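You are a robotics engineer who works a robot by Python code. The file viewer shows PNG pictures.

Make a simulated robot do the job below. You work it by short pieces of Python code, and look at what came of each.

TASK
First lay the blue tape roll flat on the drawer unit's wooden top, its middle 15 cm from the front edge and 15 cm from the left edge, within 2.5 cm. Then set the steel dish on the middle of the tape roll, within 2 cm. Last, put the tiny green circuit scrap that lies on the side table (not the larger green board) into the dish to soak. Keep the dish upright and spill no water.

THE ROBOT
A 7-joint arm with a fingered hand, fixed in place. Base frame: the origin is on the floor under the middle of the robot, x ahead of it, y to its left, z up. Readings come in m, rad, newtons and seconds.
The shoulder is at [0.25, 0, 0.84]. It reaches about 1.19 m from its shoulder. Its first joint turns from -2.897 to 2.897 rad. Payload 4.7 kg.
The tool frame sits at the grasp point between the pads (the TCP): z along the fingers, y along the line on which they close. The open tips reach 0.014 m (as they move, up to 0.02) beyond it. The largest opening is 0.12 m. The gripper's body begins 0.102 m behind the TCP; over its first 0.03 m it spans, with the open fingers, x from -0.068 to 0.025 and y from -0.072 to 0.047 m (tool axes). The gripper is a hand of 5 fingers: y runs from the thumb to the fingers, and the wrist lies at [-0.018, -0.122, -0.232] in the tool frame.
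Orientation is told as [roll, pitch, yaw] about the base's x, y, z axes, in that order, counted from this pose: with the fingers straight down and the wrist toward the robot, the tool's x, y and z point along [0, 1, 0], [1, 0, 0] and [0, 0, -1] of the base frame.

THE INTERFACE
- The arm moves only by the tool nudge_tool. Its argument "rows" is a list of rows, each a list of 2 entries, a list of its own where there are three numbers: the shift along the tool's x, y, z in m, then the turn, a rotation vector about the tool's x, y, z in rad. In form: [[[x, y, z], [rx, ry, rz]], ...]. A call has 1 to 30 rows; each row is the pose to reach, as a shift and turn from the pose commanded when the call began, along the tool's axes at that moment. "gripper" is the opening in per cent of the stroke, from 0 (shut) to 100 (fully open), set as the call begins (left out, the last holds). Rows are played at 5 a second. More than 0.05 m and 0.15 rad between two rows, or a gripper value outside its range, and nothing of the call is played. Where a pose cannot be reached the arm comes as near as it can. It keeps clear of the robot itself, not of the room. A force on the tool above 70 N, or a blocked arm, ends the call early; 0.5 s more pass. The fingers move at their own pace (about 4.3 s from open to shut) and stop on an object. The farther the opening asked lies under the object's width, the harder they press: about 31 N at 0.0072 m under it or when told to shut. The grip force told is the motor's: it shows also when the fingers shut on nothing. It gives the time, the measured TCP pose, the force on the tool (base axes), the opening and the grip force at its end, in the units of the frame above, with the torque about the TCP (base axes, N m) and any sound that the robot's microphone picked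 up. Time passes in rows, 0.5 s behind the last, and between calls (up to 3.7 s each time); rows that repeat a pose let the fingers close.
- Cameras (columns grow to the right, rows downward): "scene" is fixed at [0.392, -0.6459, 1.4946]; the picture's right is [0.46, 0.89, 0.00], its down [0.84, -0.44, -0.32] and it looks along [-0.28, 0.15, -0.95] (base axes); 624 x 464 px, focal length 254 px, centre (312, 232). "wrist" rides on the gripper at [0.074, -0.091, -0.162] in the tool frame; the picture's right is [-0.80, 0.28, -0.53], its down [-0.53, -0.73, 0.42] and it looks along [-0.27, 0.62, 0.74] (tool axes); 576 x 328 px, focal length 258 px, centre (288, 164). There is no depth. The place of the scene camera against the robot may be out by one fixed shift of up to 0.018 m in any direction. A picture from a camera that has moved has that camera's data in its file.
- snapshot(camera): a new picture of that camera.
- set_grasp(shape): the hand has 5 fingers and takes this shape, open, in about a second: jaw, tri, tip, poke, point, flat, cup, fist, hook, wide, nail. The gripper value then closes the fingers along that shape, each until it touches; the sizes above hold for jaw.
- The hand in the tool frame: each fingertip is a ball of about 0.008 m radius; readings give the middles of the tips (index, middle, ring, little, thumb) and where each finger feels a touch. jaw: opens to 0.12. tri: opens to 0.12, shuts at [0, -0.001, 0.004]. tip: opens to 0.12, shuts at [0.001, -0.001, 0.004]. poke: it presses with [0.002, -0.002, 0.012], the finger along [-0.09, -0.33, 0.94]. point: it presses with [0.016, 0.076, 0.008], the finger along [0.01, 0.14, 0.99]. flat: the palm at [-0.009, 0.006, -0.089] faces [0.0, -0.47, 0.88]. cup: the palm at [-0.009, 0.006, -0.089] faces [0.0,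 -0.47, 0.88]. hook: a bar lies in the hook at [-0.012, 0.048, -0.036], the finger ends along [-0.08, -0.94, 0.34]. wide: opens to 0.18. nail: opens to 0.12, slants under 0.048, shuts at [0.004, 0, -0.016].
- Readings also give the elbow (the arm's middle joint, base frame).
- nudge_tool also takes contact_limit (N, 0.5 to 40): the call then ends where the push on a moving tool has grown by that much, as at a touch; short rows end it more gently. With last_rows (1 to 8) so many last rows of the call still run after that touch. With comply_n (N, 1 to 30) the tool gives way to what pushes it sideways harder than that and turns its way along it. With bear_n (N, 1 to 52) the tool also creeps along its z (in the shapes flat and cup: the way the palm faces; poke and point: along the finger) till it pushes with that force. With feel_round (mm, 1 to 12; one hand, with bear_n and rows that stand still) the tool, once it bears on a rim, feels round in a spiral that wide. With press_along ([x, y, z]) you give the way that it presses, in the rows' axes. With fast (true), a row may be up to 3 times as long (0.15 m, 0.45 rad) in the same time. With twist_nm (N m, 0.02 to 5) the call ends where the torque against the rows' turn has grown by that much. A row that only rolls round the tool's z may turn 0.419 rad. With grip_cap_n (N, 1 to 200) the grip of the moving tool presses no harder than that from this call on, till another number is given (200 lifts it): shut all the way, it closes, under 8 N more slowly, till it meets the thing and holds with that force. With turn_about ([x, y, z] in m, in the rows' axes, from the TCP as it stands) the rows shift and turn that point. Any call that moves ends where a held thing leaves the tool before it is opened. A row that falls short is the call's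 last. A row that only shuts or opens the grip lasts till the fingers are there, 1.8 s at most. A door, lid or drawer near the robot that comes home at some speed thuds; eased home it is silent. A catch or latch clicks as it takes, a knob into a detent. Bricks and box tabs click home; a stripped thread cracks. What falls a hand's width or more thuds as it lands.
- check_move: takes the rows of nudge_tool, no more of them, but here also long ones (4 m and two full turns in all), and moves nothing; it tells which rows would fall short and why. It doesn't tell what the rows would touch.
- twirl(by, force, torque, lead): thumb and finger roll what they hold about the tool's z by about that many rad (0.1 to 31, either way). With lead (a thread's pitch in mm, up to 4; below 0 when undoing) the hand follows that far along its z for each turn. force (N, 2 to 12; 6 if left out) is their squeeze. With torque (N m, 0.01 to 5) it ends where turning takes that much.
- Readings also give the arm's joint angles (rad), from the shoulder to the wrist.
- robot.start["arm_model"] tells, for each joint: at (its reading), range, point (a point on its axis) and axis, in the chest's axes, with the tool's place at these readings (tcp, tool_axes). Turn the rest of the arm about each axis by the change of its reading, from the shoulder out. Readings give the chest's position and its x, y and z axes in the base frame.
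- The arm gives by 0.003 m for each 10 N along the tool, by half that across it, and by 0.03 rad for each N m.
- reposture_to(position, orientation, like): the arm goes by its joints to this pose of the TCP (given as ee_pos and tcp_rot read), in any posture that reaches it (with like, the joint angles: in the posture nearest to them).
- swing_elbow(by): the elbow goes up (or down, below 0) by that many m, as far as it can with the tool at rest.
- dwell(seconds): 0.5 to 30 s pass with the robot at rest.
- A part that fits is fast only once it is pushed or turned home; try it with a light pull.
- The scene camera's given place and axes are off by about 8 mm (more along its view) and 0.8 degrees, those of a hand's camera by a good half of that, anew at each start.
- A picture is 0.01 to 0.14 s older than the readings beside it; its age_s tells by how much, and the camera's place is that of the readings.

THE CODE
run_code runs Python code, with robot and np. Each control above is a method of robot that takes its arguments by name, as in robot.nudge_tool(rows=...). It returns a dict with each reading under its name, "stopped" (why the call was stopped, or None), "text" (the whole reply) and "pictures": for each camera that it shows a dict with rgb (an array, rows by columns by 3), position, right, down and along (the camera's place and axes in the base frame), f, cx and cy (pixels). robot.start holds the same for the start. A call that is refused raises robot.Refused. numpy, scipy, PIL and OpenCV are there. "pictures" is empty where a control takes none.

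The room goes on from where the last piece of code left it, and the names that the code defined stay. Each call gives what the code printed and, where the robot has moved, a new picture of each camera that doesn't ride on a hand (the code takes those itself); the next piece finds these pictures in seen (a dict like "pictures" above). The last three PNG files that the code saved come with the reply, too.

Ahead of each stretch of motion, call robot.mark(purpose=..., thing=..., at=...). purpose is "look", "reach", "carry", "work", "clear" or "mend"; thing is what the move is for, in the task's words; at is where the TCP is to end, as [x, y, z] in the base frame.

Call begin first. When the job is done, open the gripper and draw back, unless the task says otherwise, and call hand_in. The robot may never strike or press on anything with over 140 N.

Request:
begin()

```text
The code runs in /workdir/runs/start0.
clock: 0.0
ee_pos: [0.1851, -0.4817, 1.1447]
tcp_rot: [0.0, 0.0, 0.002]
wrist_force: [0.1, 0.2, 0.1]
wrist_torque: [-0.02, 0.02, 0.03]
finger_gap: 0.1196
finger_force: 0.0
shape: jaw
fingertips: [[0.0074, 0.0675, 0.0034], [-0.0126, 0.0683, 0.0049], [-0.0333, 0.0687, -0.0001], [-0.0511, 0.0673, -0.022], [-0.0001, -0.0693, 0.0026]]
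joint angles: [1.93, 0.115, 0.016, 1.401, 0.62, 1.815, -1.84]
elbow: [0.2145, -0.0944, 1.3186]
chest position: [0.2498, -0.001, 0.8408]
chest axes: [[1.0, 0.0002, -0.0001], [-0.0002, 1.0, 0.0001], [0.0001, -0.0001, 1.0]]
at 0 s; pictures: scene
```

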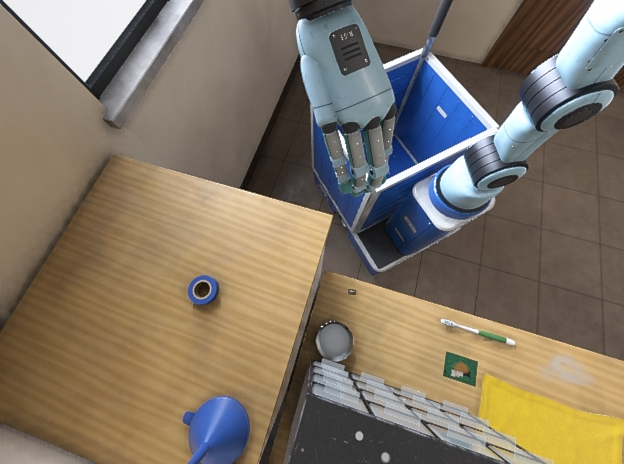

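```python
from PIL import Image
import cv2
print({k:v for k,v in robot.start.items() if k not in('pictures','text')})
sc=robot.start['pictures']['scene']
print({k:v for k,v in sc.items() if k!='rgb'})
Image.fromarray(sc['rgb']).resize((1872,1392),Image.LANCZOS).save('s.png')
w=robot.snapshot(camera='wrist')
wp=w['pictures']['wrist']
print({k:v for k,v in wp.items() if k!='rgb'})
Image.fromarray(wp['rgb']).resize((1728,984),Image.LANCZOS).save('w.png')
```

```text
{'stopped': None, 'clock': 0.0, 'ee_pos': [0.1851, -0.4817, 1.1447], 'tcp_rot': [0.0, 0.0, 0.002], 'wrist_force': [0.1, 0.2, 0.1], 'wrist_torque': [-0.02, 0.02, 0.03], 'finger_gap': 0.1196, 'finger_force': 0.0, 'shape': 'jaw', 'fingertips': [[0.0074, 0.0675, 0.0034], [-0.0126, 0.0683, 0.0049], [-0.0333, 0.0687, -0.0001], [-0.0511, 0.0673, -0.022], [-0.0001, -0.0693, 0.0026]], 'joint angles': [1.93, 0.115, 0.016, 1.401, 0.62, 1.815, -1.84], 'elbow': [0.2145, -0.0944, 1.3186], 'chest position': [0.2498, -0.001, 0.8408], 'chest axes': [[1.0, 0.0002, -0.0001], [-0.0002, 1.0, 0.0001], [0.0001, -0.0001, 1.0]], 'arm_model': {'at': [1.92999, 0.11554, 0.01588, 1.40115, 0.61959, 1.81532, -1.83958], 'range': [[-2.86234, 2.86234], [-1.46608, 2.05949], [-0.45379, 1.65806], [0.03491, 2.56563], [-2.86234, 2.86234], [-2.00713, 2.00713], [-3.00197, 3.00197]], 'point': [[0.0, 0.0001, -0.1599], [-0.0001, 0.0001, 0.0001], [-0.0099, -0.0262, 0.2423], [-0.036, -0.0955, 0.4784], [-0.084, -0.2234, 0.5262], [-0.1873, -0.4985, 0.5375], [-0.1452, -0.4985, 0.4816]], 'axis': [[0.0001, -0.0001, -1.0], [0.9362, -0.3515, 0.0001], [0.9362, -0.3515, 0.0001], [0.9362, -0.3515, 0.0001], [-0.3512, -0.9355, 0.0384], [0.77, -0.2653, 0.5803], [0.6018, 0.0, -0.7986]], 'slides': [False, False, False, False, False, False, False], 'tcp': [-0.0648, -0.4807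, 0.3052], 'tool_axes': [[-0.0002, 1.0, -0.0001], [1.0, 0.0002, 0.0], [0.0, -0.0001, -1.0]]}}
{'position': array([ 0.392 , -0.6459,  1.4946]), 'right': array([0.4609, 0.8874, 0.    ]), 'down': array([ 0.8421, -0.4374, -0.3157]), 'along': array([-0.2801,  0.1455, -0.9489]), 'f': 253.8, 'cx': 312.0, 'cy': 232.0, 'age_s': 0.018}
{'position': array([ 0.0932, -0.4076,  1.3067]), 'right': array([ 0.2784, -0.8038,  0.5257]), 'down': array([-0.7336, -0.5312, -0.4238]), 'along': array([ 0.6199, -0.2677, -0.7376]), 'f': 258.4, 'cx': 288.0, 'cy': 164.0, 'age_s': 0.018}
at 0 s; pictures: s.png, w.png
```

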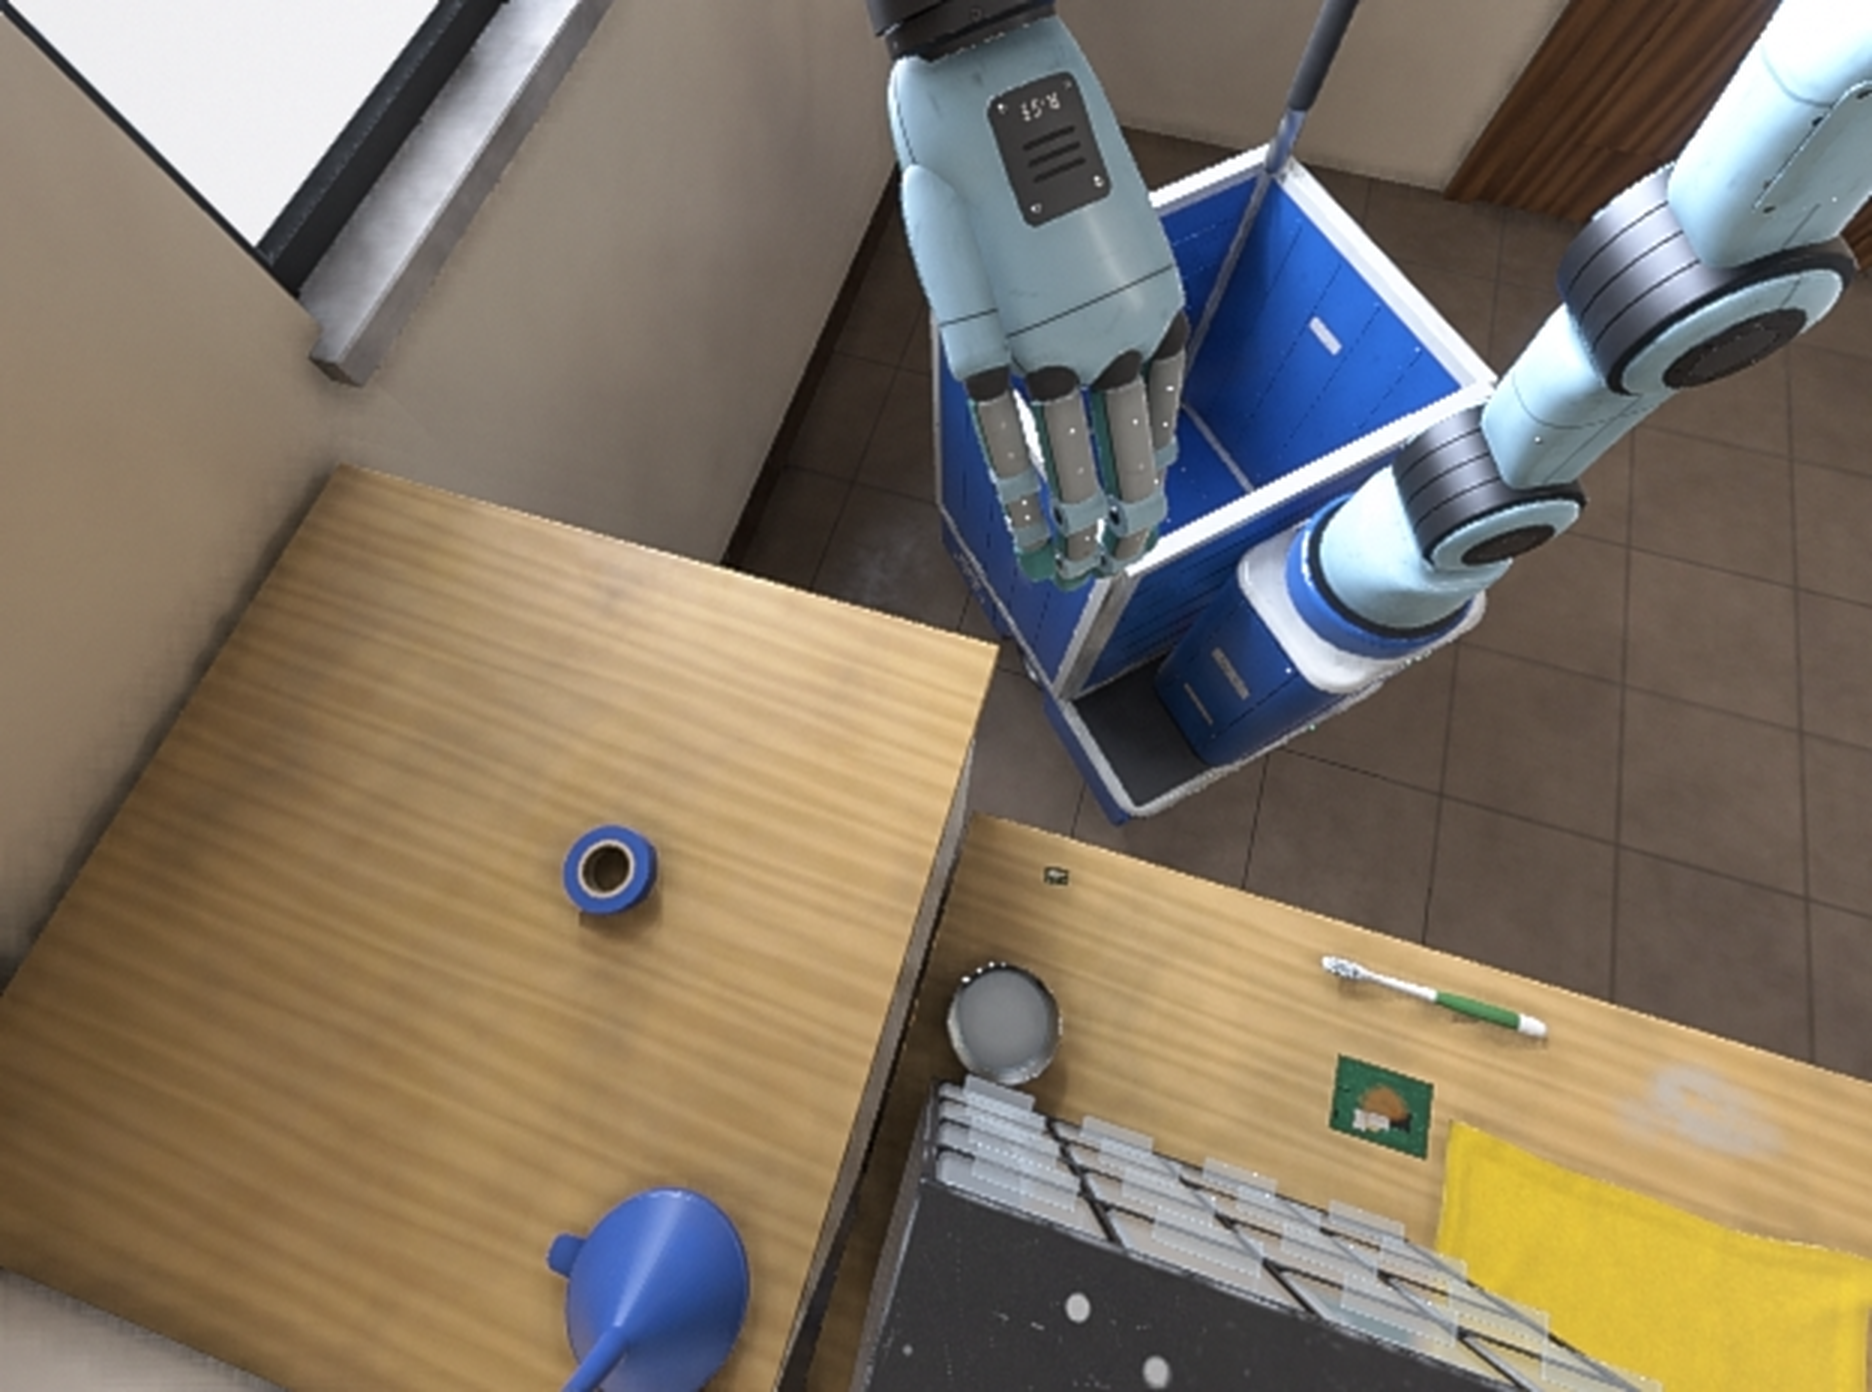

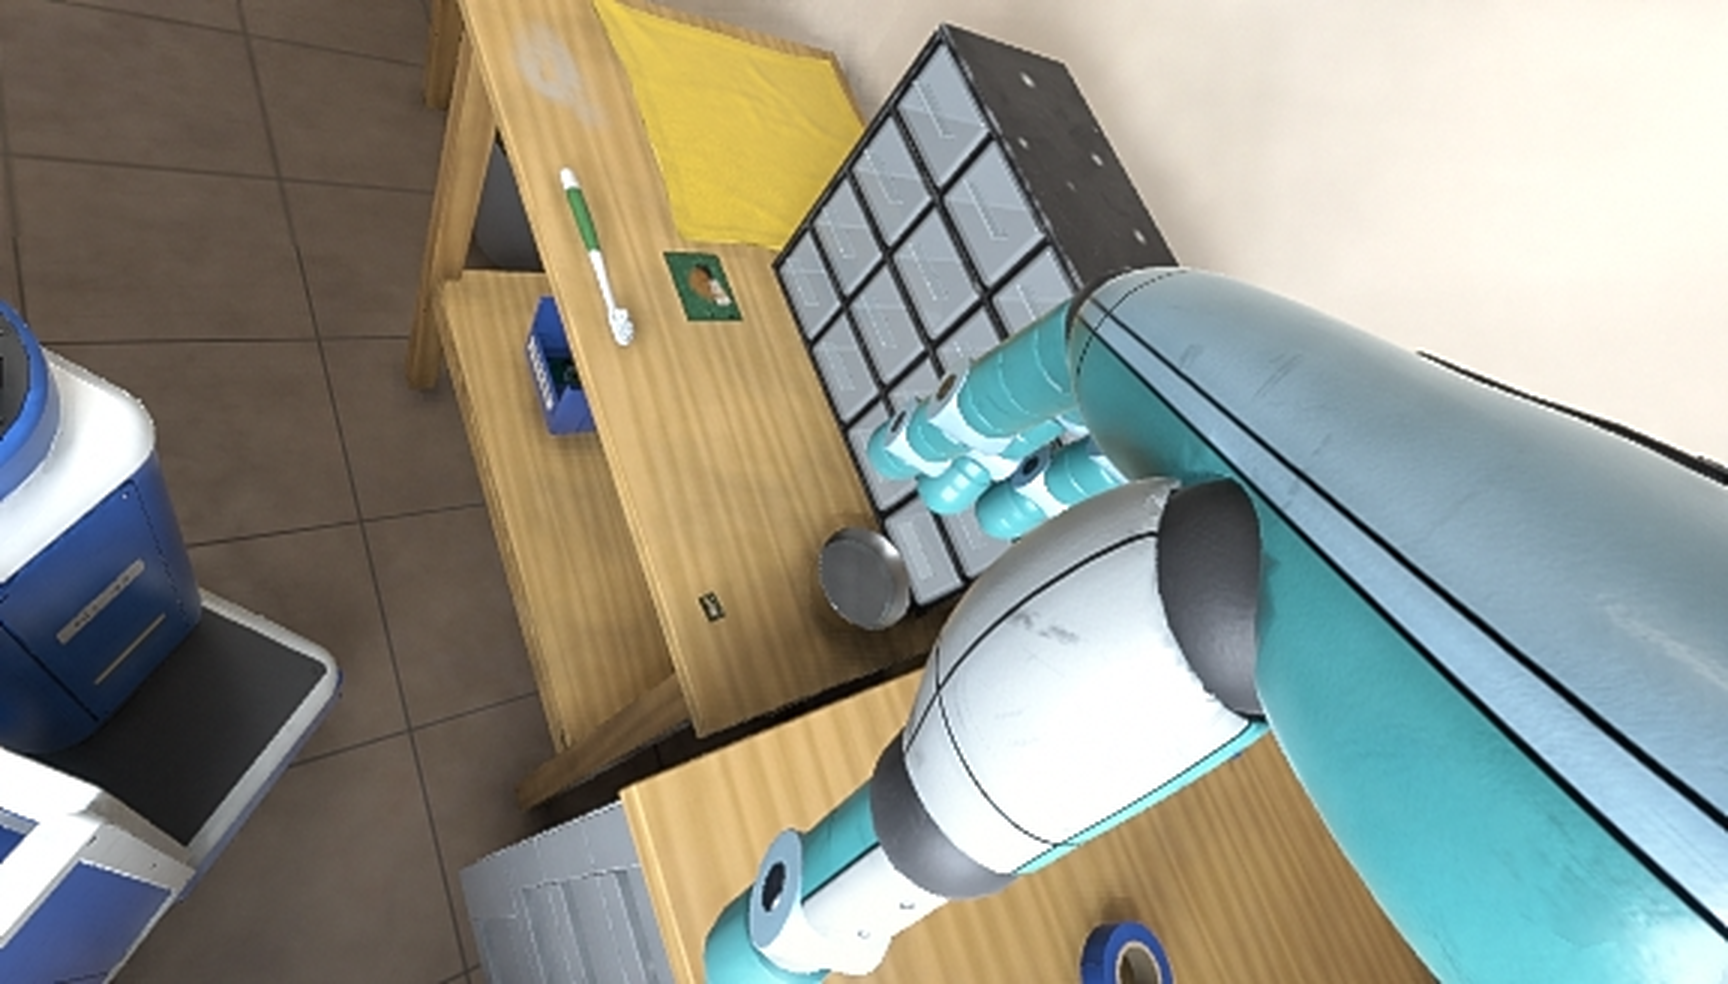

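```python
def ray(p,u,v):
    d=p['along']+p['right']*(u-p['cx'])/p['f']+p['down']*(v-p['cy'])/p['f']
    return np.array(p['position']),d/np.linalg.norm(d)
def onz(p,u,v,z):
    o,d=ray(p,u,v); return o+d*(z-o[2])/d[2]
def proj(p,X):
    r=np.array(X)-p['position']; z=r@p['along']
    return np.array([p['cx']+p['f']*(r@p['right'])/z,p['cy']+p['f']*(r@p['down'])/z]).T
def tri(obs):
    A=np.zeros((3,3));b=np.zeros(3)
    rs=[ray(*o) for o in obs]
    for o,d in rs:
        M=np.eye(3)-np.outer(d,d);A+=M;b+=M@o
    X=np.linalg.solve(A,b)
    return X,[round(float(np.linalg.norm(np.cross(X-o,d))),4) for o,d in rs]
def crop(p,box,s,name,grid=10):
    x0,y0,x1,y1=box
    im=Image.fromarray(p['rgb']).crop(box).resize(((x1-x0)*s,(y1-y0)*s),Image.BICUBIC)
    a=np.array(im).copy()
    if grid:
        for x in range((x0//grid+1)*grid,x1,grid):
            X=int((x-x0)*s); cv2.line(a,(X,0),(X,12),(255,0,0),1); cv2.putText(a,str(x),(X-12,24),0,0.4,(255,0,0),1)
        for y in range((y0//grid+1)*grid,y1,grid):
            Y=int((y-y0)*s); cv2.line(a,(0,Y),(12,Y),(255,0,0),1); cv2.putText(a,str(y),(14,Y+4),0,0.4,(255,0,0),1)
    Image.fromarray(a).save(name); return a
np.set_printoptions(precision=4,suppress=True)
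S0,W0=sc,wp
pairs={'ducorner':((998,648),(620,792)),'scrap':((1056,876),(711,606)),'dish':((1004,1023),(864,579)),'brushhead':((1325,962),(626,345)),'brushtail':((1545,1031),(567,169)),
'b1':((1339,1054),(688,321)),'b2':((1434,1085),(664,252)),'b3':((1427,1159),(717,253)),'b4':((1329,1127),(742,320)),'stcorner':((974,812),(697,737)),'tape':((606,870),(1137,968)),'cloth':((1451,1120),(681,241))}
for k,(a,b) in pairs.items():
    print(k,*tri([(S0,a[0]/3,a[1]/3),(W0,b[0]/3,b[1]/3)]))
crop(S0,(290,260,400,390),9,'a.png')
crop(W0,(200,150,330,280),9,'b.png')
crop(S0,(170,260,240,325),12,'c.png')
```

```text
ducorner [ 0.1947 -0.4898  0.8868] [0.0059, 0.0059]
scrap [ 0.3817 -0.5185  0.7455] [0.007, 0.007]
dish [ 0.4695 -0.6274  0.7651] [0.0081, 0.0081]
brushhead [ 0.5613 -0.3434  0.7491] [0.0118, 0.0118]
brushtail [ 0.6986 -0.2067  0.753 ] [0.0115, 0.0115]
b1 [ 0.6324 -0.3755  0.7431] [0.0105, 0.0105]
b2 [ 0.6896 -0.319   0.7461] [0.0118, 0.0118]
b3 [ 0.7323 -0.3603  0.7465] [0.0109, 0.0109]
b4 [ 0.6757 -0.4179  0.7426] [0.0101, 0.0101]
stcorner [ 0.2892 -0.5563  0.7305] [0.0063, 0.0063]
tape [ 0.2257 -0.842   0.9041] [0.0, 0.0]
cloth [ 0.7175 -0.3243  0.7462] [0.0126, 0.0126]
at 0 s; pictures: a.png, b.png, c.png
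```

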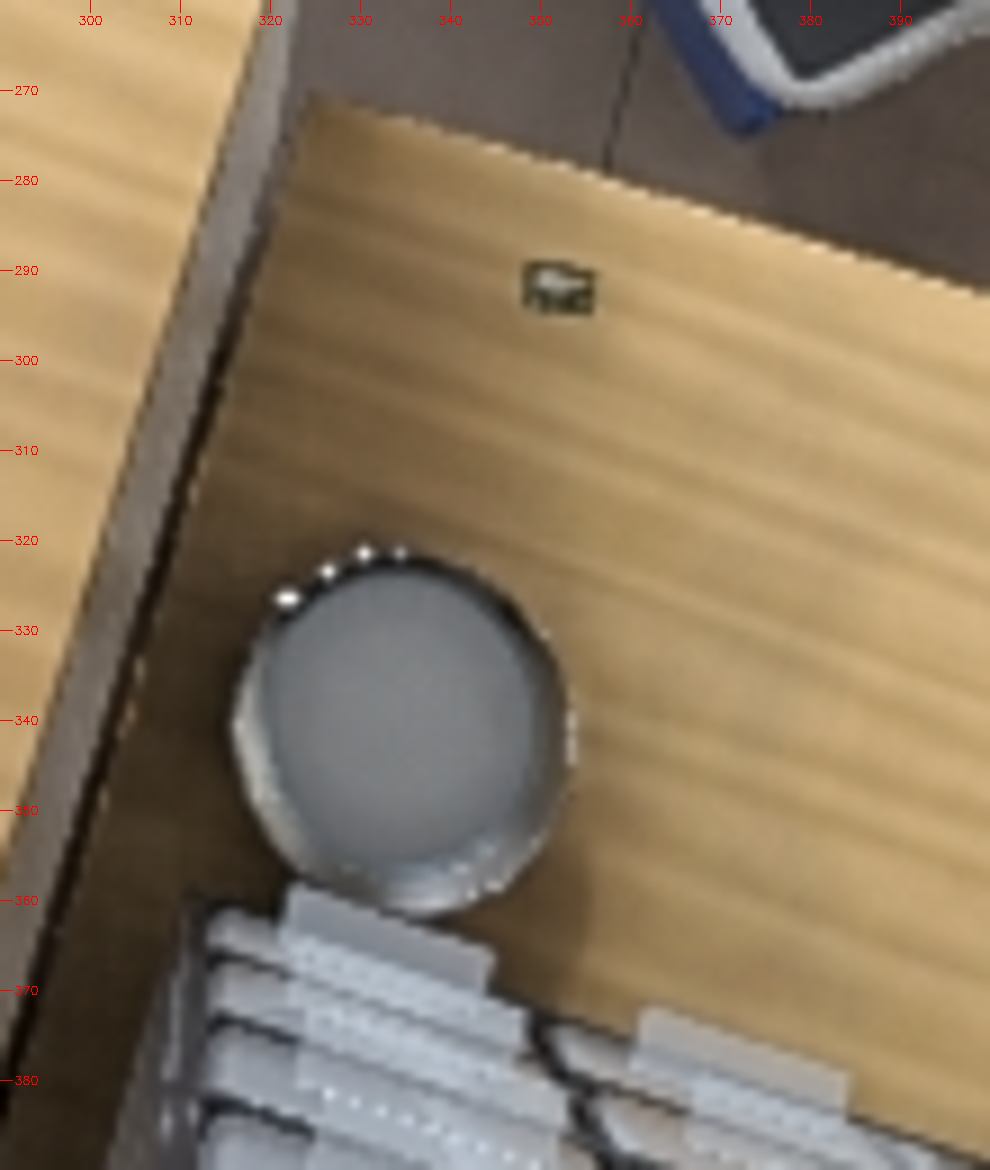

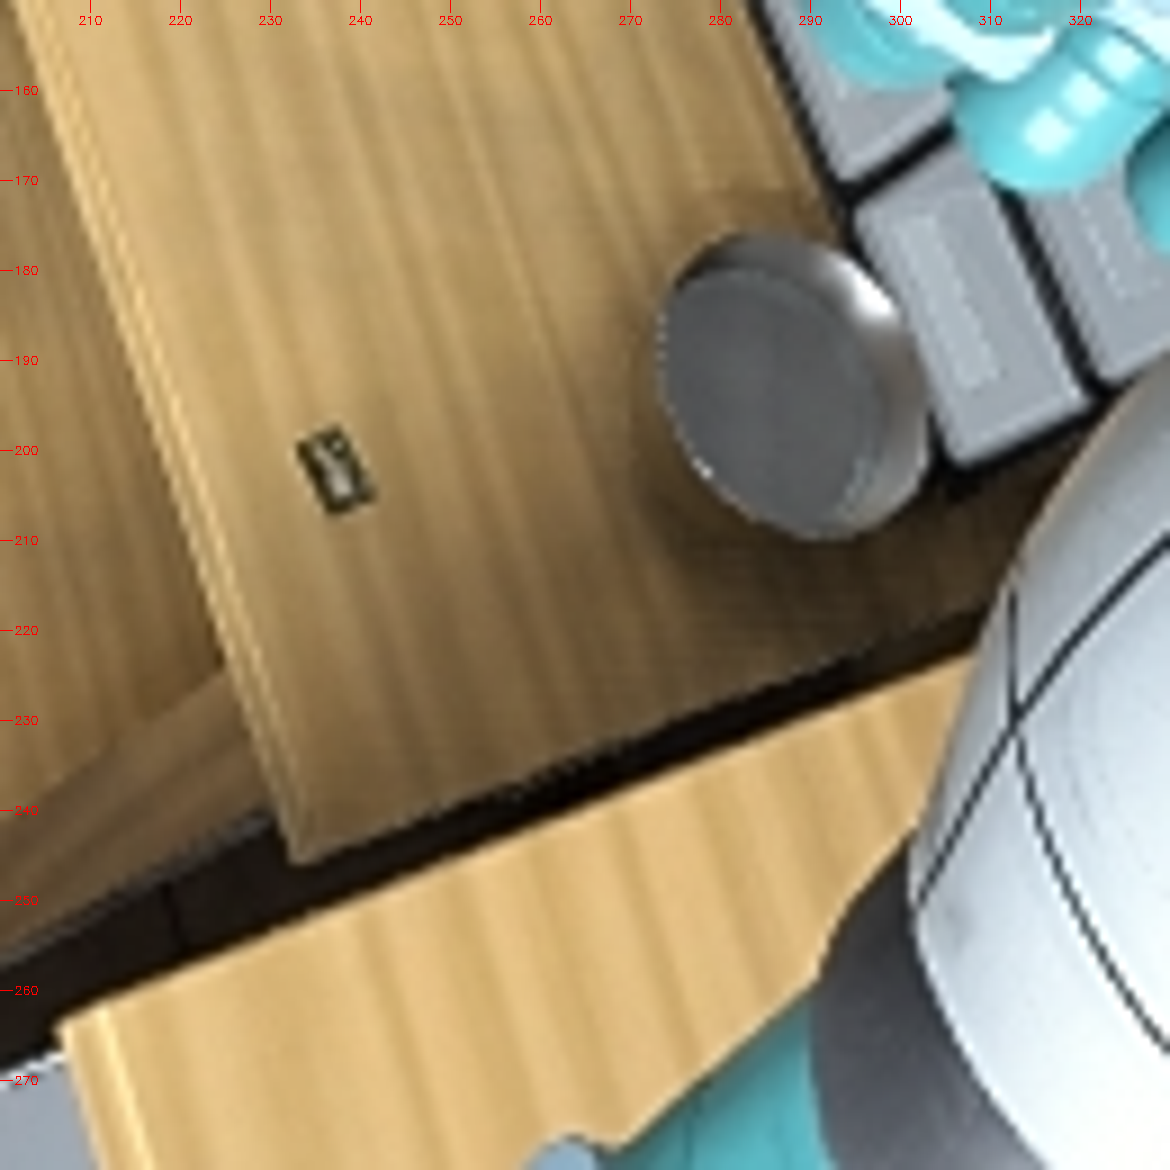

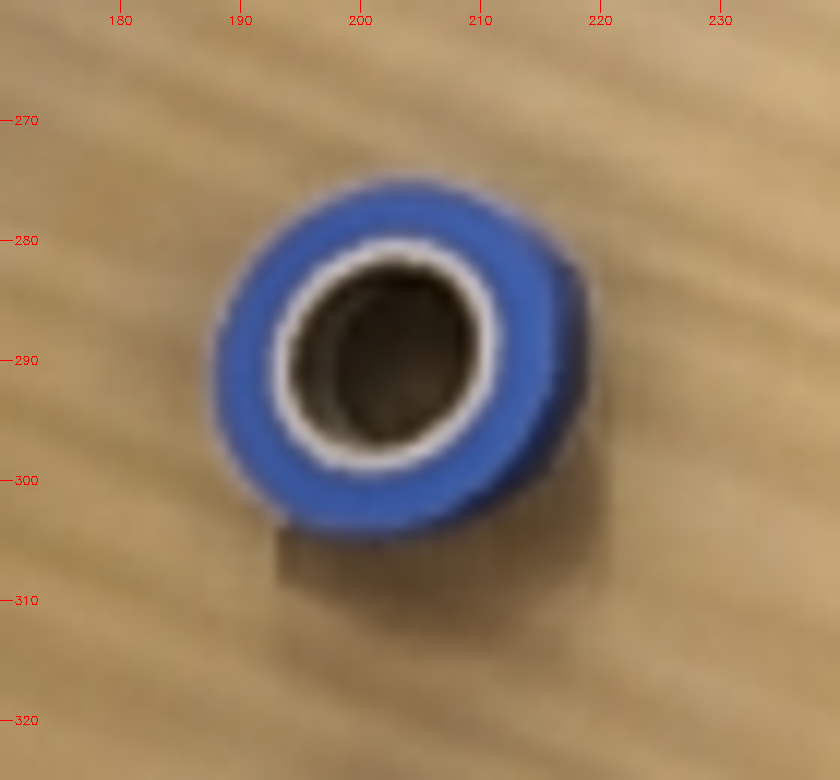

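```python
crop(S0,(425,305,535,400),10,'a.png')
crop(W0,(170,45,280,130),10,'b.png')
from scipy.spatial.transform import Rotation as Rot
R0=np.array([[0,1,0],[1,0,0],[0,0,-1.]]).T
def Rof(rpy): return Rot.from_euler('xyz',rpy).as_matrix()@R0
def pose(r): return np.array(r['ee_pos']),Rof(r['tcp_rot'])
p,R=pose(robot.start)
a=crop(S0,(310,120,420,230),10,'c.png')
for t in robot.start['fingertips']:
    u=proj(S0,p+R@np.array(t)); print(u, proj(W0,p+R@np.array(t)))
    cv2.circle(a,(int((u[0]-310)*10),int((u[1]-120)*10)),5,(255,0,0),-1)
Image.fromarray(a).save('c.png')
print(R.T@(W0['position']-p),R.T@W0['right'],R.T@W0['down'],R.T@W0['along'])
```

```text
[368.0259 180.5252] [299.8327 151.5803]
[357.1865 186.6403] [315.8251 163.1305]
[346.2694 190.8338] [335.8108 172.059 ]
[337.0482 188.0621] [366.2119 173.7686]
[322.6009 119.5655] [253.9199 318.1664]
[ 0.0743 -0.0918 -0.162 ] [-0.8044  0.2768 -0.5257] [-0.5297 -0.7347  0.4238] [-0.2689  0.6194  0.7376]
at 0 s; pictures: a.png, b.png, c.png
```

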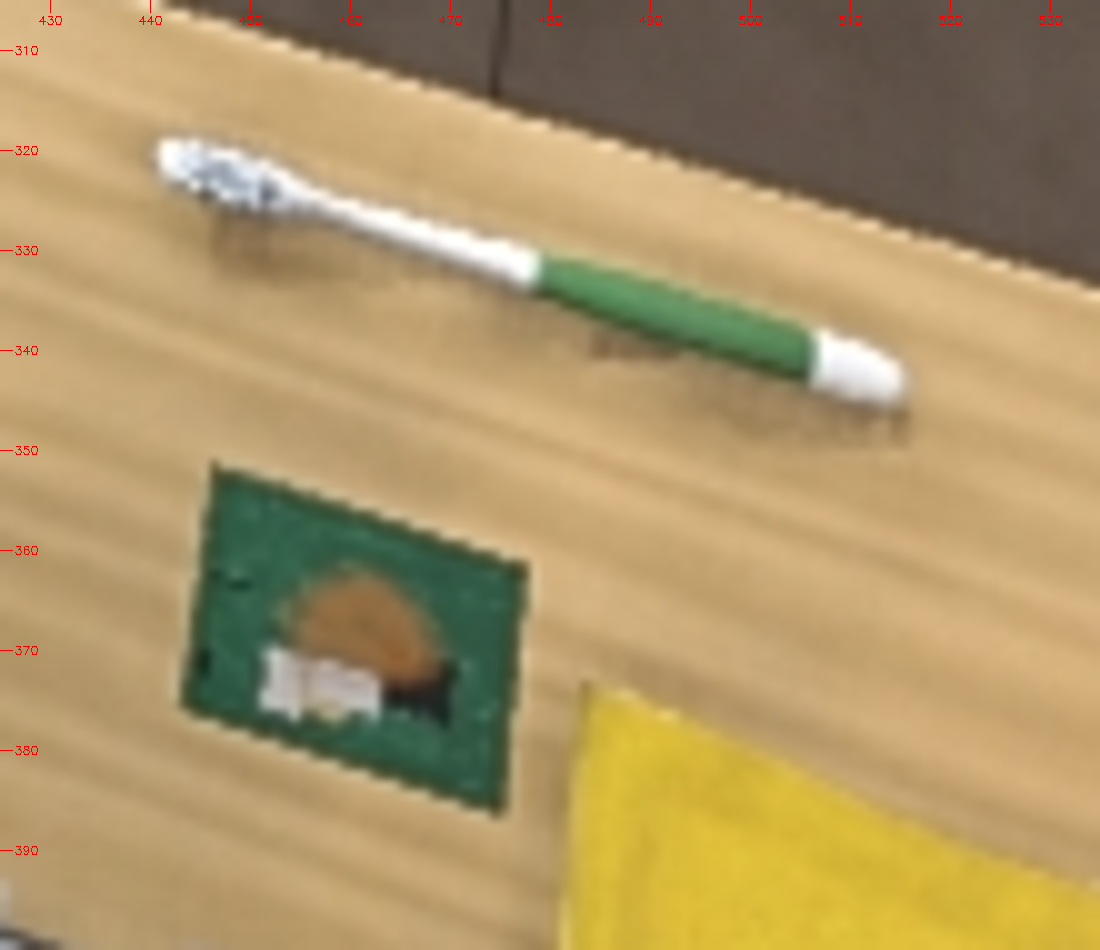

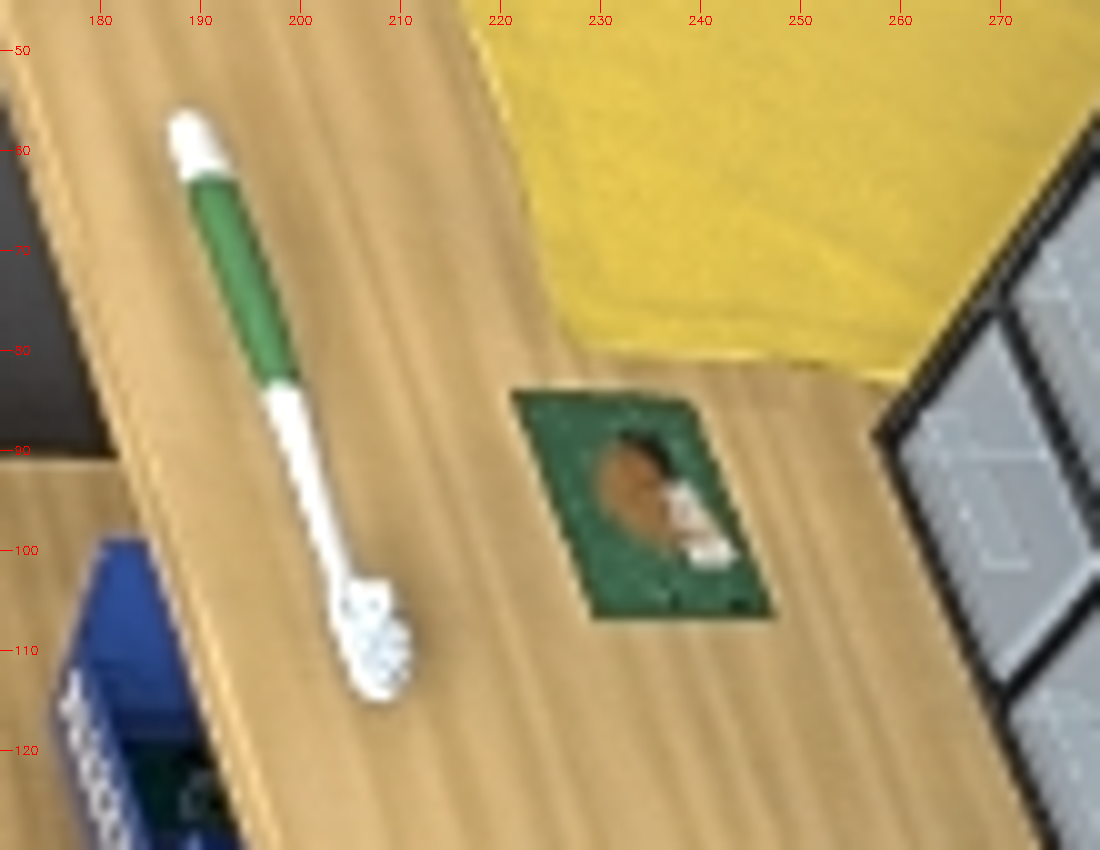

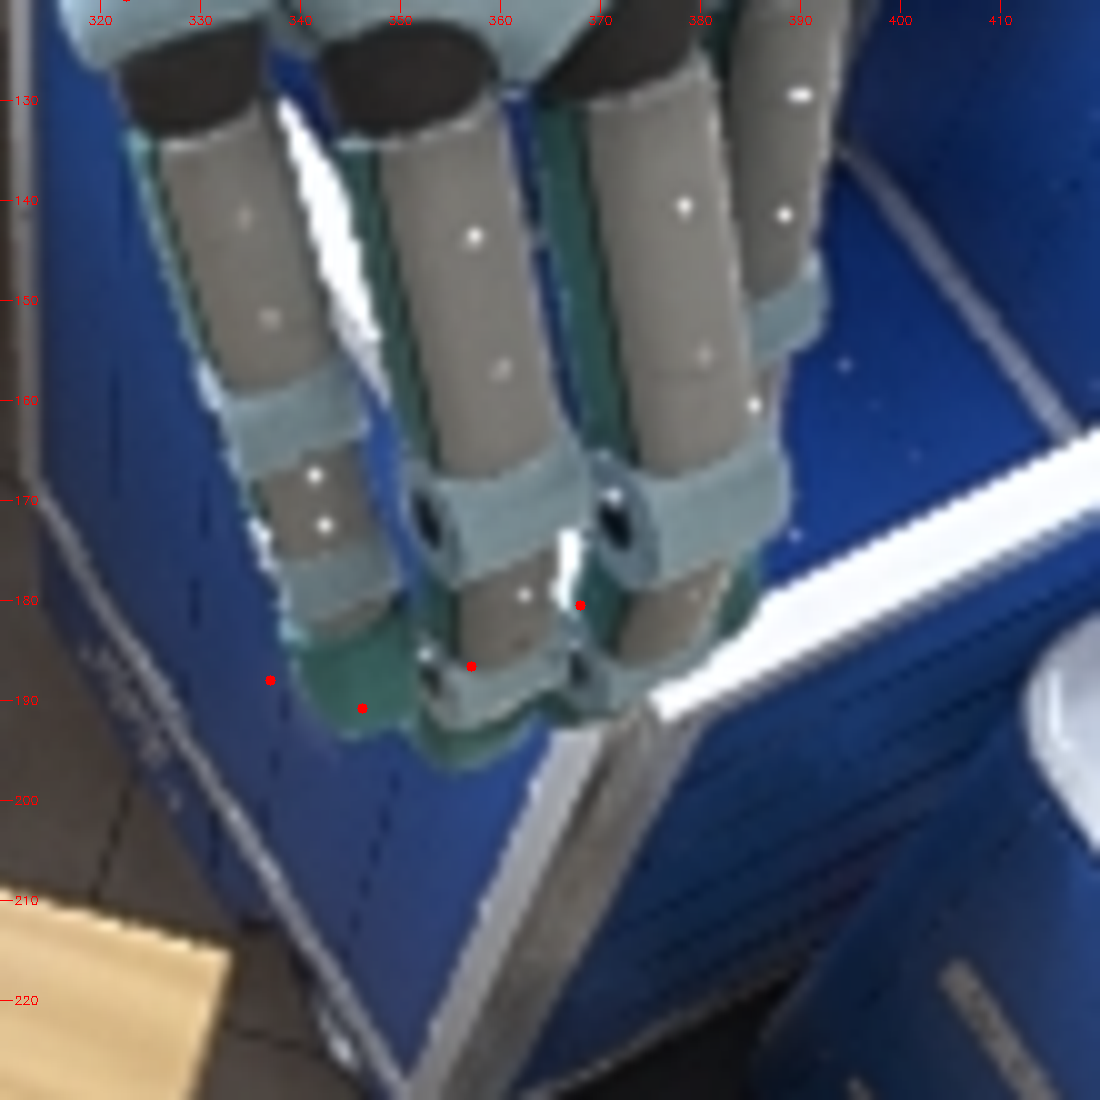

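```python
def tipsplot(P,r,box,s,name):
    p,R=pose(r)
    a=crop(P,box,s,name)
    for t in r['fingertips']:
        X=p+R@np.array(t);u=proj(P,X);d=np.linalg.norm(X-P['position'])
        c=(int((u[0]-box[0])*s),int((u[1]-box[1])*s))
        cv2.circle(a,c,3,(255,0,0),-1);cv2.circle(a,c,int(0.008/d*P['f']*s),(255,0,0),1)
    Image.fromarray(a).save(name)
tipsplot(W0,robot.start,(275,115,385,200),10,'a.png')
crop(W0,(330,280,420,328),12,'b.png')
crop(S0,(270,345,560,464),6,'c.png')
```

```text
at 0 s; pictures: a.png, b.png, c.png
```

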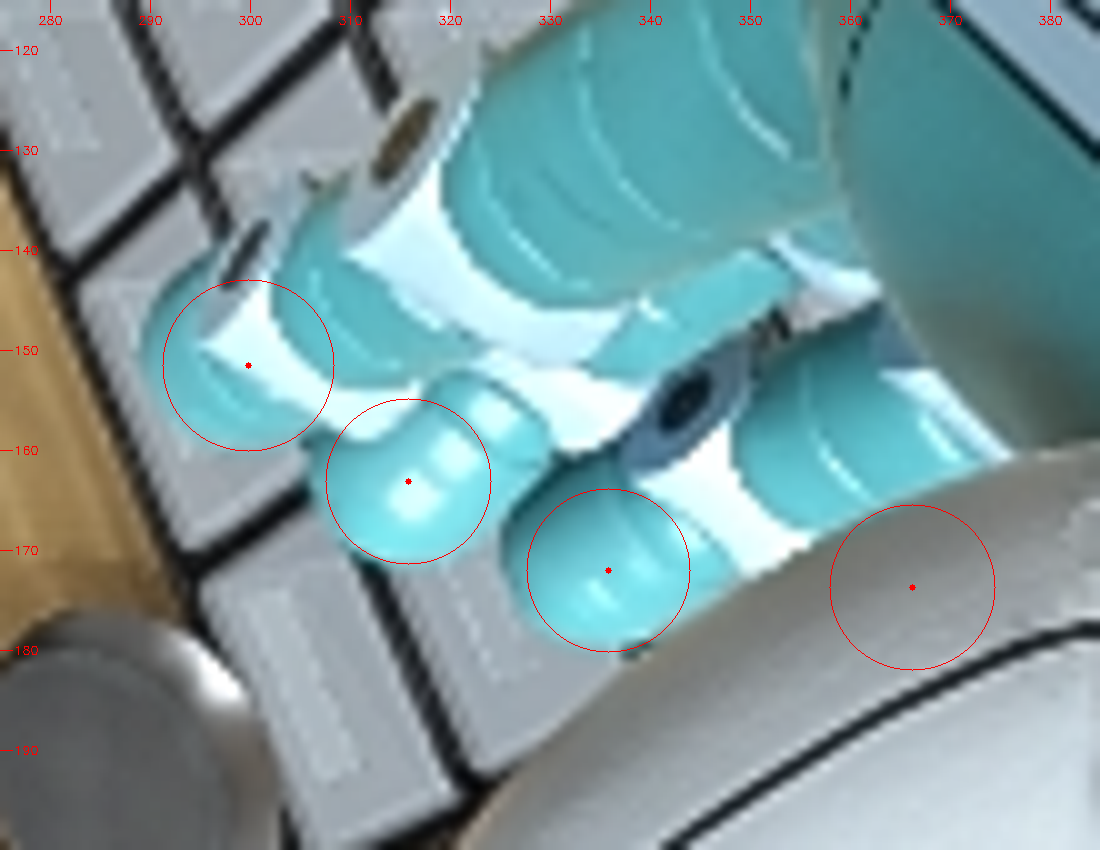

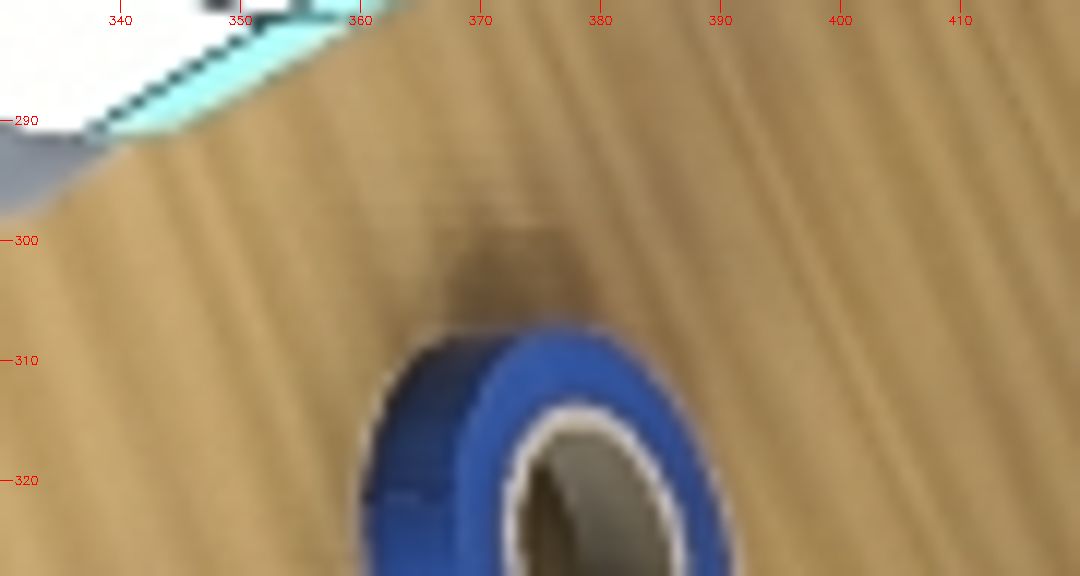

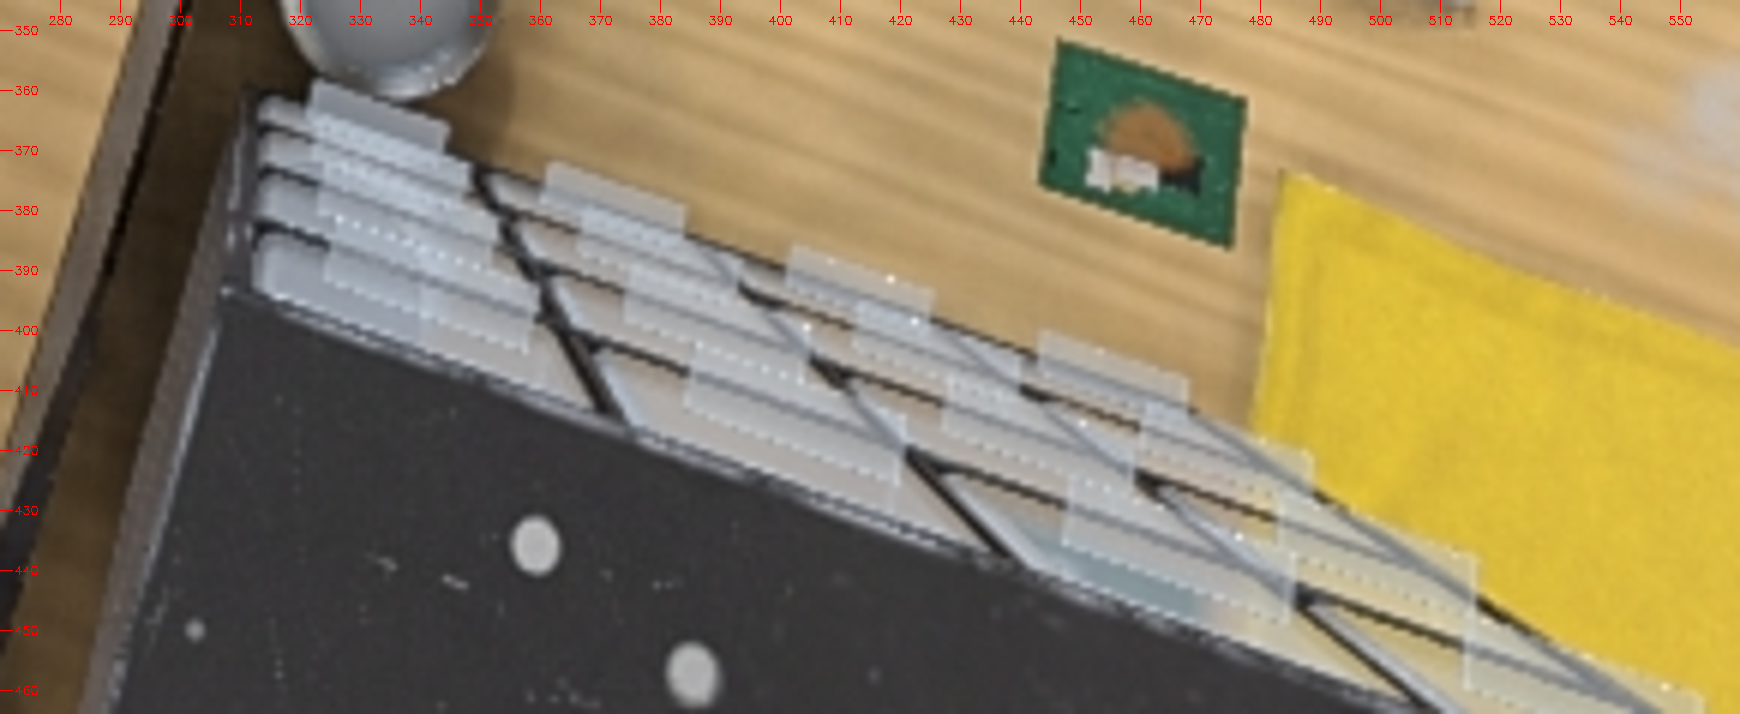

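```python
from scipy.optimize import least_squares
from scipy.ndimage import map_coordinates
IM={'S0':(S0,None),'W0':(W0,pose(robot.start))}
def corr(name,v):
    P,po=IM[name];Q=dict(P)
    if po is None:
        dR=Rot.from_rotvec(v['sr']).as_matrix();Q['position']=P['position']+v['sp']
    else:
        R=po[1];dR=Rot.from_rotvec(R@v['wr']).as_matrix();Q['position']=P['position']+R@v['wp']
        if name+'p' in v:
            Q['position']=Q['position']+v[name+'p'];dR=Rot.from_rotvec(v[name+'r']).as_matrix()@dR
    for k in('right','down','along'):Q[k]=dR@P[k]
    return Q
def edgepts(P,a,b,n=12,w=3):
    a=np.array(a,float);b=np.array(b,float);t=(b-a)/np.linalg.norm(b-a);nn=np.array([-t[1],t[0]])
    out=[];img=P['rgb'].astype(float)
    ss=np.arange(-w,w+.01,.1)
    for f in np.linspace(0,1,n):
        c=a+(b-a)*f;prof=0
        for k in(-2,-1,0,1,2):
            q=c+k*t+ss[:,None]*nn
            prof=prof+np.stack([map_coordinates(img[...,ch],[q[:,1]-.5,q[:,0]-.5],order=1,mode='nearest') for ch in range(3)],1)
        g=np.linalg.norm(prof[10:]-prof[:-10],axis=1)
        out.append(c+nn*ss[5+np.argmax(g)])
    return np.array(out)
PT={ # name: (zgroup, {img:uv})
'b1':('zb',{'S0':(446.3,351.2),'W0':(229.3,106.9)}),
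'b2':('zb',{'S0':(477.9,361.5),'W0':(221.0,84.0)}),
'b3':('zb',{'S0':(475.4,386.6),'W0':(239.2,84.6)}),
'b4':('zb',{'S0':(442.9,375.7),'W0':(247.6,106.8)}),
'g1':(None,{'S0':(478.9,332.1),'W0':(198,83.2)}),
'g2':(None,{'S0':(506.4,340.8),'W0':(191.2,62.6)}),
'scrap':('zb',{'S0':(352.1,292.0),'W0':(237.2,202.3)}),
}
TIP=[('S0',robot.start,3,(345.3,188.0),1.),('S0',robot.start,2,(356.3,191.2),1.5),
('W0',robot.start,0,(298.4,150.6),1.),('W0',robot.start,1,(315,162.4),1.),('W0',robot.start,2,(334.3,171.0),1.)]
# lines: (frame, which axis is fixed, img, pts)
LN=[('du',0,'S0',edgepts(S0,(125,158),(328,214.3))),('du',1,'S0',edgepts(S0,(331.5,221),(262,456),w=2)),
('du',1,'W0',edgepts(W0,(215,260.6),(303,225))),
('st',0,'S0',edgepts(S0,(335,273.3),(615,358))),('st',1,'W0',edgepts(W0,(240,244),(290,224.5),w=2))]
CI={'dish':[('S0',[(322,326.5),(326.5,323.3),(330.5,321.4),(334.5,321.4),(350.6,330.3),(353.5,341),(345,358.3),(342.7,359.3),(316,341),(319,351.5),(337,361.3)]),
('W0',[(278.4,202.3),(273.4,189),(273.7,185.2),(286,175.8),(296.5,180),(303,192),(303.3,200),(299,207.3),(291.5,209.8),(284,207.7)])],
'tape':[('S0',[(203.5,274.9),(187.6,291),(200,304.7),(216.5,288),(192,280.3),(211.8,299.5),(191,301),(213,278.8)]),('W0',[(376,307),(368,323),(391,326),(369.8,312.5),(386,313.5)])],
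'core':[('S0',[(203,279.8),(192.7,290.5),(201,299.2),(211.5,288.5)]),('W0',[(378,313.6),(371.9,323),(387.2,326.5)])]}
V={'sp':np.zeros(3),'sr':np.zeros(3),'wp':np.zeros(3),'wr':np.zeros(3),'du':np.array([.19,-.49,.89,-.79]),'st':np.array([.29,-.556,.745,-.79]),
'dish':np.array([.47,-.63,.77,.05]),'tape':np.array([.225,-.84,.905,.031]),'core':np.array([.02])}
EXTRA=[]
def resid(v):
    C={n:corr(n,v) for n in IM};r=[v['sp']/.011,v['sr']/.009,v['wp']/.003,v['wr']/.005]
    for n in IM:
        if n+'p' in v:r+= [v[n+'p']/.0005,v[n+'r']/.0015]
    for k,(zg,ob) in PT.items():
        X=v['P'+k]
        if zg=='zb':r.append([(X[2]-v['st'][2]-.0016)/.001])
        for n,uv in ob.items():r.append((proj(C[n],X)-uv)/.5)
    for n,rr,i,uv,s in TIP:
        p,R=pose(rr);r.append((proj(C[n],p+R@np.array(rr['fingertips'][i]))-uv)/s)
    for fr,ax,n,pts in LN:
        f=v[fr];th=f[3]+(np.pi/2 if ax==0 else 0);d=np.array([np.cos(th),np.sin(th),0])
        P=C[n];N=np.cross(f[:3]-P['position'],d);l=np.array([N@P['right'],N@P['down'],N@P['along']*P['f']]);l/=np.linalg.norm(l[:2])
        r.append(((pts[:,0]-P['cx'])*l[0]+(pts[:,1]-P['cy'])*l[1]+l[2])/.9)
    for k,obs in CI.items():
        c=v[k] if len(v[k])==4 else np.r_[v[k.replace('core','tape')][:3],v[k]]
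        for n,pts in obs:
            for uv in pts:
                X=onz(C[n],*uv,c[2]);d=X-c[:3];d/=np.linalg.norm(d);Y=c[:3]+d*c[3]
                a=proj(C[n],Y);t=proj(C[n],Y+1e-4*np.array([-d[1],d[0],0]))-a;t/=np.linalg.norm(t)
                e=np.array(uv)-a;r.append([(e[0]*t[1]-e[1]*t[0])/.6])
    for f in EXTRA:r.append(np.atleast_1d(f(v)))
    return np.concatenate([np.ravel(x) for x in r])
def solve():
    global V,C
    for k,(zg,ob) in PT.items():
        if 'P'+k not in V:V['P'+k]=tri([(corr(n,V),*uv) for n,uv in ob.items()])[0]
    for n in IM:
        if IM[n][1] is not None and n+'p' not in V:V[n+'p']=np.zeros(3);V[n+'r']=np.zeros(3)
    ks=list(V);ix=np.cumsum([0]+[len(V[k]) for k in ks])
    un=lambda x:{k:x[ix[i]:ix[i+1]] for i,k in enumerate(ks)}
    s=least_squares(lambda x:resid(un(x)),np.concatenate([V[k] for k in ks]),loss='soft_l1',f_scale=1.5,x_scale=.01)
    V=un(s.x);sd=un(np.sqrt(np.diag(np.linalg.pinv(s.jac.T@s.jac))))
    for k in ks:
        if k[0]!='W':print(k,V[k],sd[k])
    print('rms',np.sqrt(np.mean(s.fun**2)),np.abs(s.fun).max())
    C={n:corr(n,V) for n in IM}
solve()
```

```text
sp [-0.0145 -0.0029 -0.0202] [0.0037 0.0031 0.0048]
sr [-0.0045  0.0011 -0.0056] [0.0066 0.0073 0.0058]
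wp [-0.001  -0.0014 -0.0011] [0.0015 0.0021 0.0021]
wr [-0.0005 -0.0003 -0.0013] [0.0042 0.0043 0.0045]
du [ 0.1925 -0.4966  0.8983 -0.7802] [0.006  0.0063 0.0213 0.006 ]
st [ 0.2809 -0.5625  0.7534 -0.7838] [0.0026 0.0027 0.0084 0.0062]
dish [ 0.4545 -0.6283  0.7847  0.0465] [0.0045 0.0032 0.0074 0.0008]
tape [ 0.2169 -0.8363  0.9142  0.0313] [0.002  0.0056 0.0049 0.0007]
core [0.0205] [0.0007]
Pb1 [ 0.6132 -0.3849  0.7549] [0.0074 0.003  0.0084]
Pb2 [ 0.6698 -0.3292  0.755 ] [0.0084 0.0037 0.0084]
Pb3 [ 0.7115 -0.3707  0.7552] [0.0092 0.0034 0.0085]
Pb4 [ 0.6547 -0.4269  0.755 ] [0.0081 0.0028 0.0084]
Pg1 [ 0.6142 -0.2842  0.7609] [0.0076 0.0042 0.0088]
Pg2 [ 0.6633 -0.2359  0.7619] [0.0086 0.005  0.0089]
Pscrap [ 0.3716 -0.5238  0.755 ] [0.0036 0.0023 0.0084]
rms 0.39787280357075544 2.9044300922395094
at 0 s; pictures: none, as the robot has not moved
```

```python
def axes():
    th=V['du'][3];return np.array([np.cos(th),np.sin(th),0]),np.array([-np.sin(th),np.cos(th),0])
def ab(X):
    A,B=axes();d=np.array(X)-V['du'][:3];return np.array([d@A,d@B,np.array(X)[...,2]]).T
def fromab(a,b,z):
    A,B=axes();X=V['du'][:3]+a*A+b*B;X[2]=z;return X
zs=V['st'][2];zd=V['tape'][2]-.019
print('dish',ab(V['dish'][:3]),'tape',ab(V['tape'][:3]),'scrap',ab(V['Pscrap']),'st',ab(V['st'][:3]))
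print('cab bottom',ab(onz(C['S0'],311,360,zs)),ab(onz(C['W0'],306,205,zs)),ab(onz(C['W0'],257,88.5,zs)),ab(onz(C['S0'],395,387.5,zs)))
for z in(.95,1.0,1.02,1.05):print('cab top',ab(onz(C['S0'],308,393,z)),ab(onz(C['W0'],944/3,24/3,z)))
for uv,z in(((322.5,358.2),.78),((344.8,365.5),.78),((361.5,372),.78)):print('handle',ab(onz(C['S0'],*uv,z)))
print('du far corner',ab(onz(C['S0'],114,155,zd)),'back',ab(onz(C['S0'],0,423,zd)),'funnel',ab(onz(C['S0'],220,432,zd)),ab(onz(C['S0'],222,396,zd)))
print('sill',[ab(onz(C['S0'],120,126,z)) for z in(.9,1,1.1)], 'wall base',ab(onz(C['S0'],243,188,0)))
print('scrap',[ab(onz(C['S0'],*uv,zs)) for uv in((348.2,289),(356,289.4),(356,295),(348.2,294.4))])
print('scrap',[ab(onz(C['W0'],*uv,zs)) for uv in((232.8,199),(237.5,197.2),(241.6,205.4),(237,207.4))])
print(robot.start['text'])
print([x for x in dir(robot) if x[0]!='_'])
```

```text
dish [0.2789 0.0907 0.7847] tape [ 0.2563 -0.2242  0.9142] scrap [0.1464 0.1067 0.755 ] st [0.1092 0.0153 0.7534]
cab bottom [0.3424 0.0476 0.7534] [0.3424 0.0487 0.7534] [0.3421 0.4448 0.7534] [0.3405 0.2652 0.7534]
cab top [0.3669 0.0511 0.95  ] [0.5339 0.6185 0.95  ]
cab top [0.3547 0.0483 1.    ] [0.4407 0.5309 1.    ]
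cab top [0.3498 0.0472 1.02  ] [0.4034 0.4959 1.02  ]
cab top [0.3424 0.0456 1.05  ] [0.3474 0.4433 1.05  ]
handle [0.3265 0.0727 0.78  ]
handle [0.326  0.1295 0.78  ]
handle [0.3279 0.1719 0.78  ]
du far corner [ 0.0015 -0.6083  0.8952] back [ 0.6026 -0.5002  0.8952] funnel [ 0.4913 -0.0873  0.8952] [ 0.4351 -0.1074  0.8952]
sill [array([-0.085 , -0.6368,  0.9   ]), array([-0.0287, -0.5221,  1.    ]), array([ 0.0277, -0.4074,  1.1   ])] wall base [-0.3852 -0.6437  0.    ]
scrap [array([0.1416, 0.0944, 0.7534]), array([0.1364, 0.1155, 0.7534]), array([0.1511, 0.1191, 0.7534]), array([0.1558, 0.0981, 0.7534])]
scrap [array([0.1392, 0.1175, 0.7534]), array([0.1523, 0.1188, 0.7534]), array([0.1553, 0.097 , 0.7534]), array([0.1423, 0.0954, 0.7534])]
clock: 0.0
ee_pos: [0.1851, -0.4817, 1.1447]
tcp_rot: [0.0, 0.0, 0.002]
wrist_force: [0.1, 0.2, 0.1]
wrist_torque: [-0.02, 0.02, 0.03]
finger_gap: 0.1196
finger_force: 0.0
shape: jaw
fingertips: [[0.0074, 0.0675, 0.0034], [-0.0126, 0.0683, 0.0049], [-0.0333, 0.0687, -0.0001], [-0.0511, 0.0673, -0.022], [-0.0001, -0.0693, 0.0026]]
joint angles: [1.93, 0.115, 0.016, 1.401, 0.62, 1.815, -1.84]
elbow: [0.2145, -0.0944, 1.3186]
chest position: [0.2498, -0.001, 0.8408]
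chest axes: [[1.0, 0.0002, -0.0001], [-0.0002, 1.0, 0.0001], [0.0001, -0.0001, 1.0]]
['Refused', 'start']
at 0 s; pictures: none, as the robot has not moved
```

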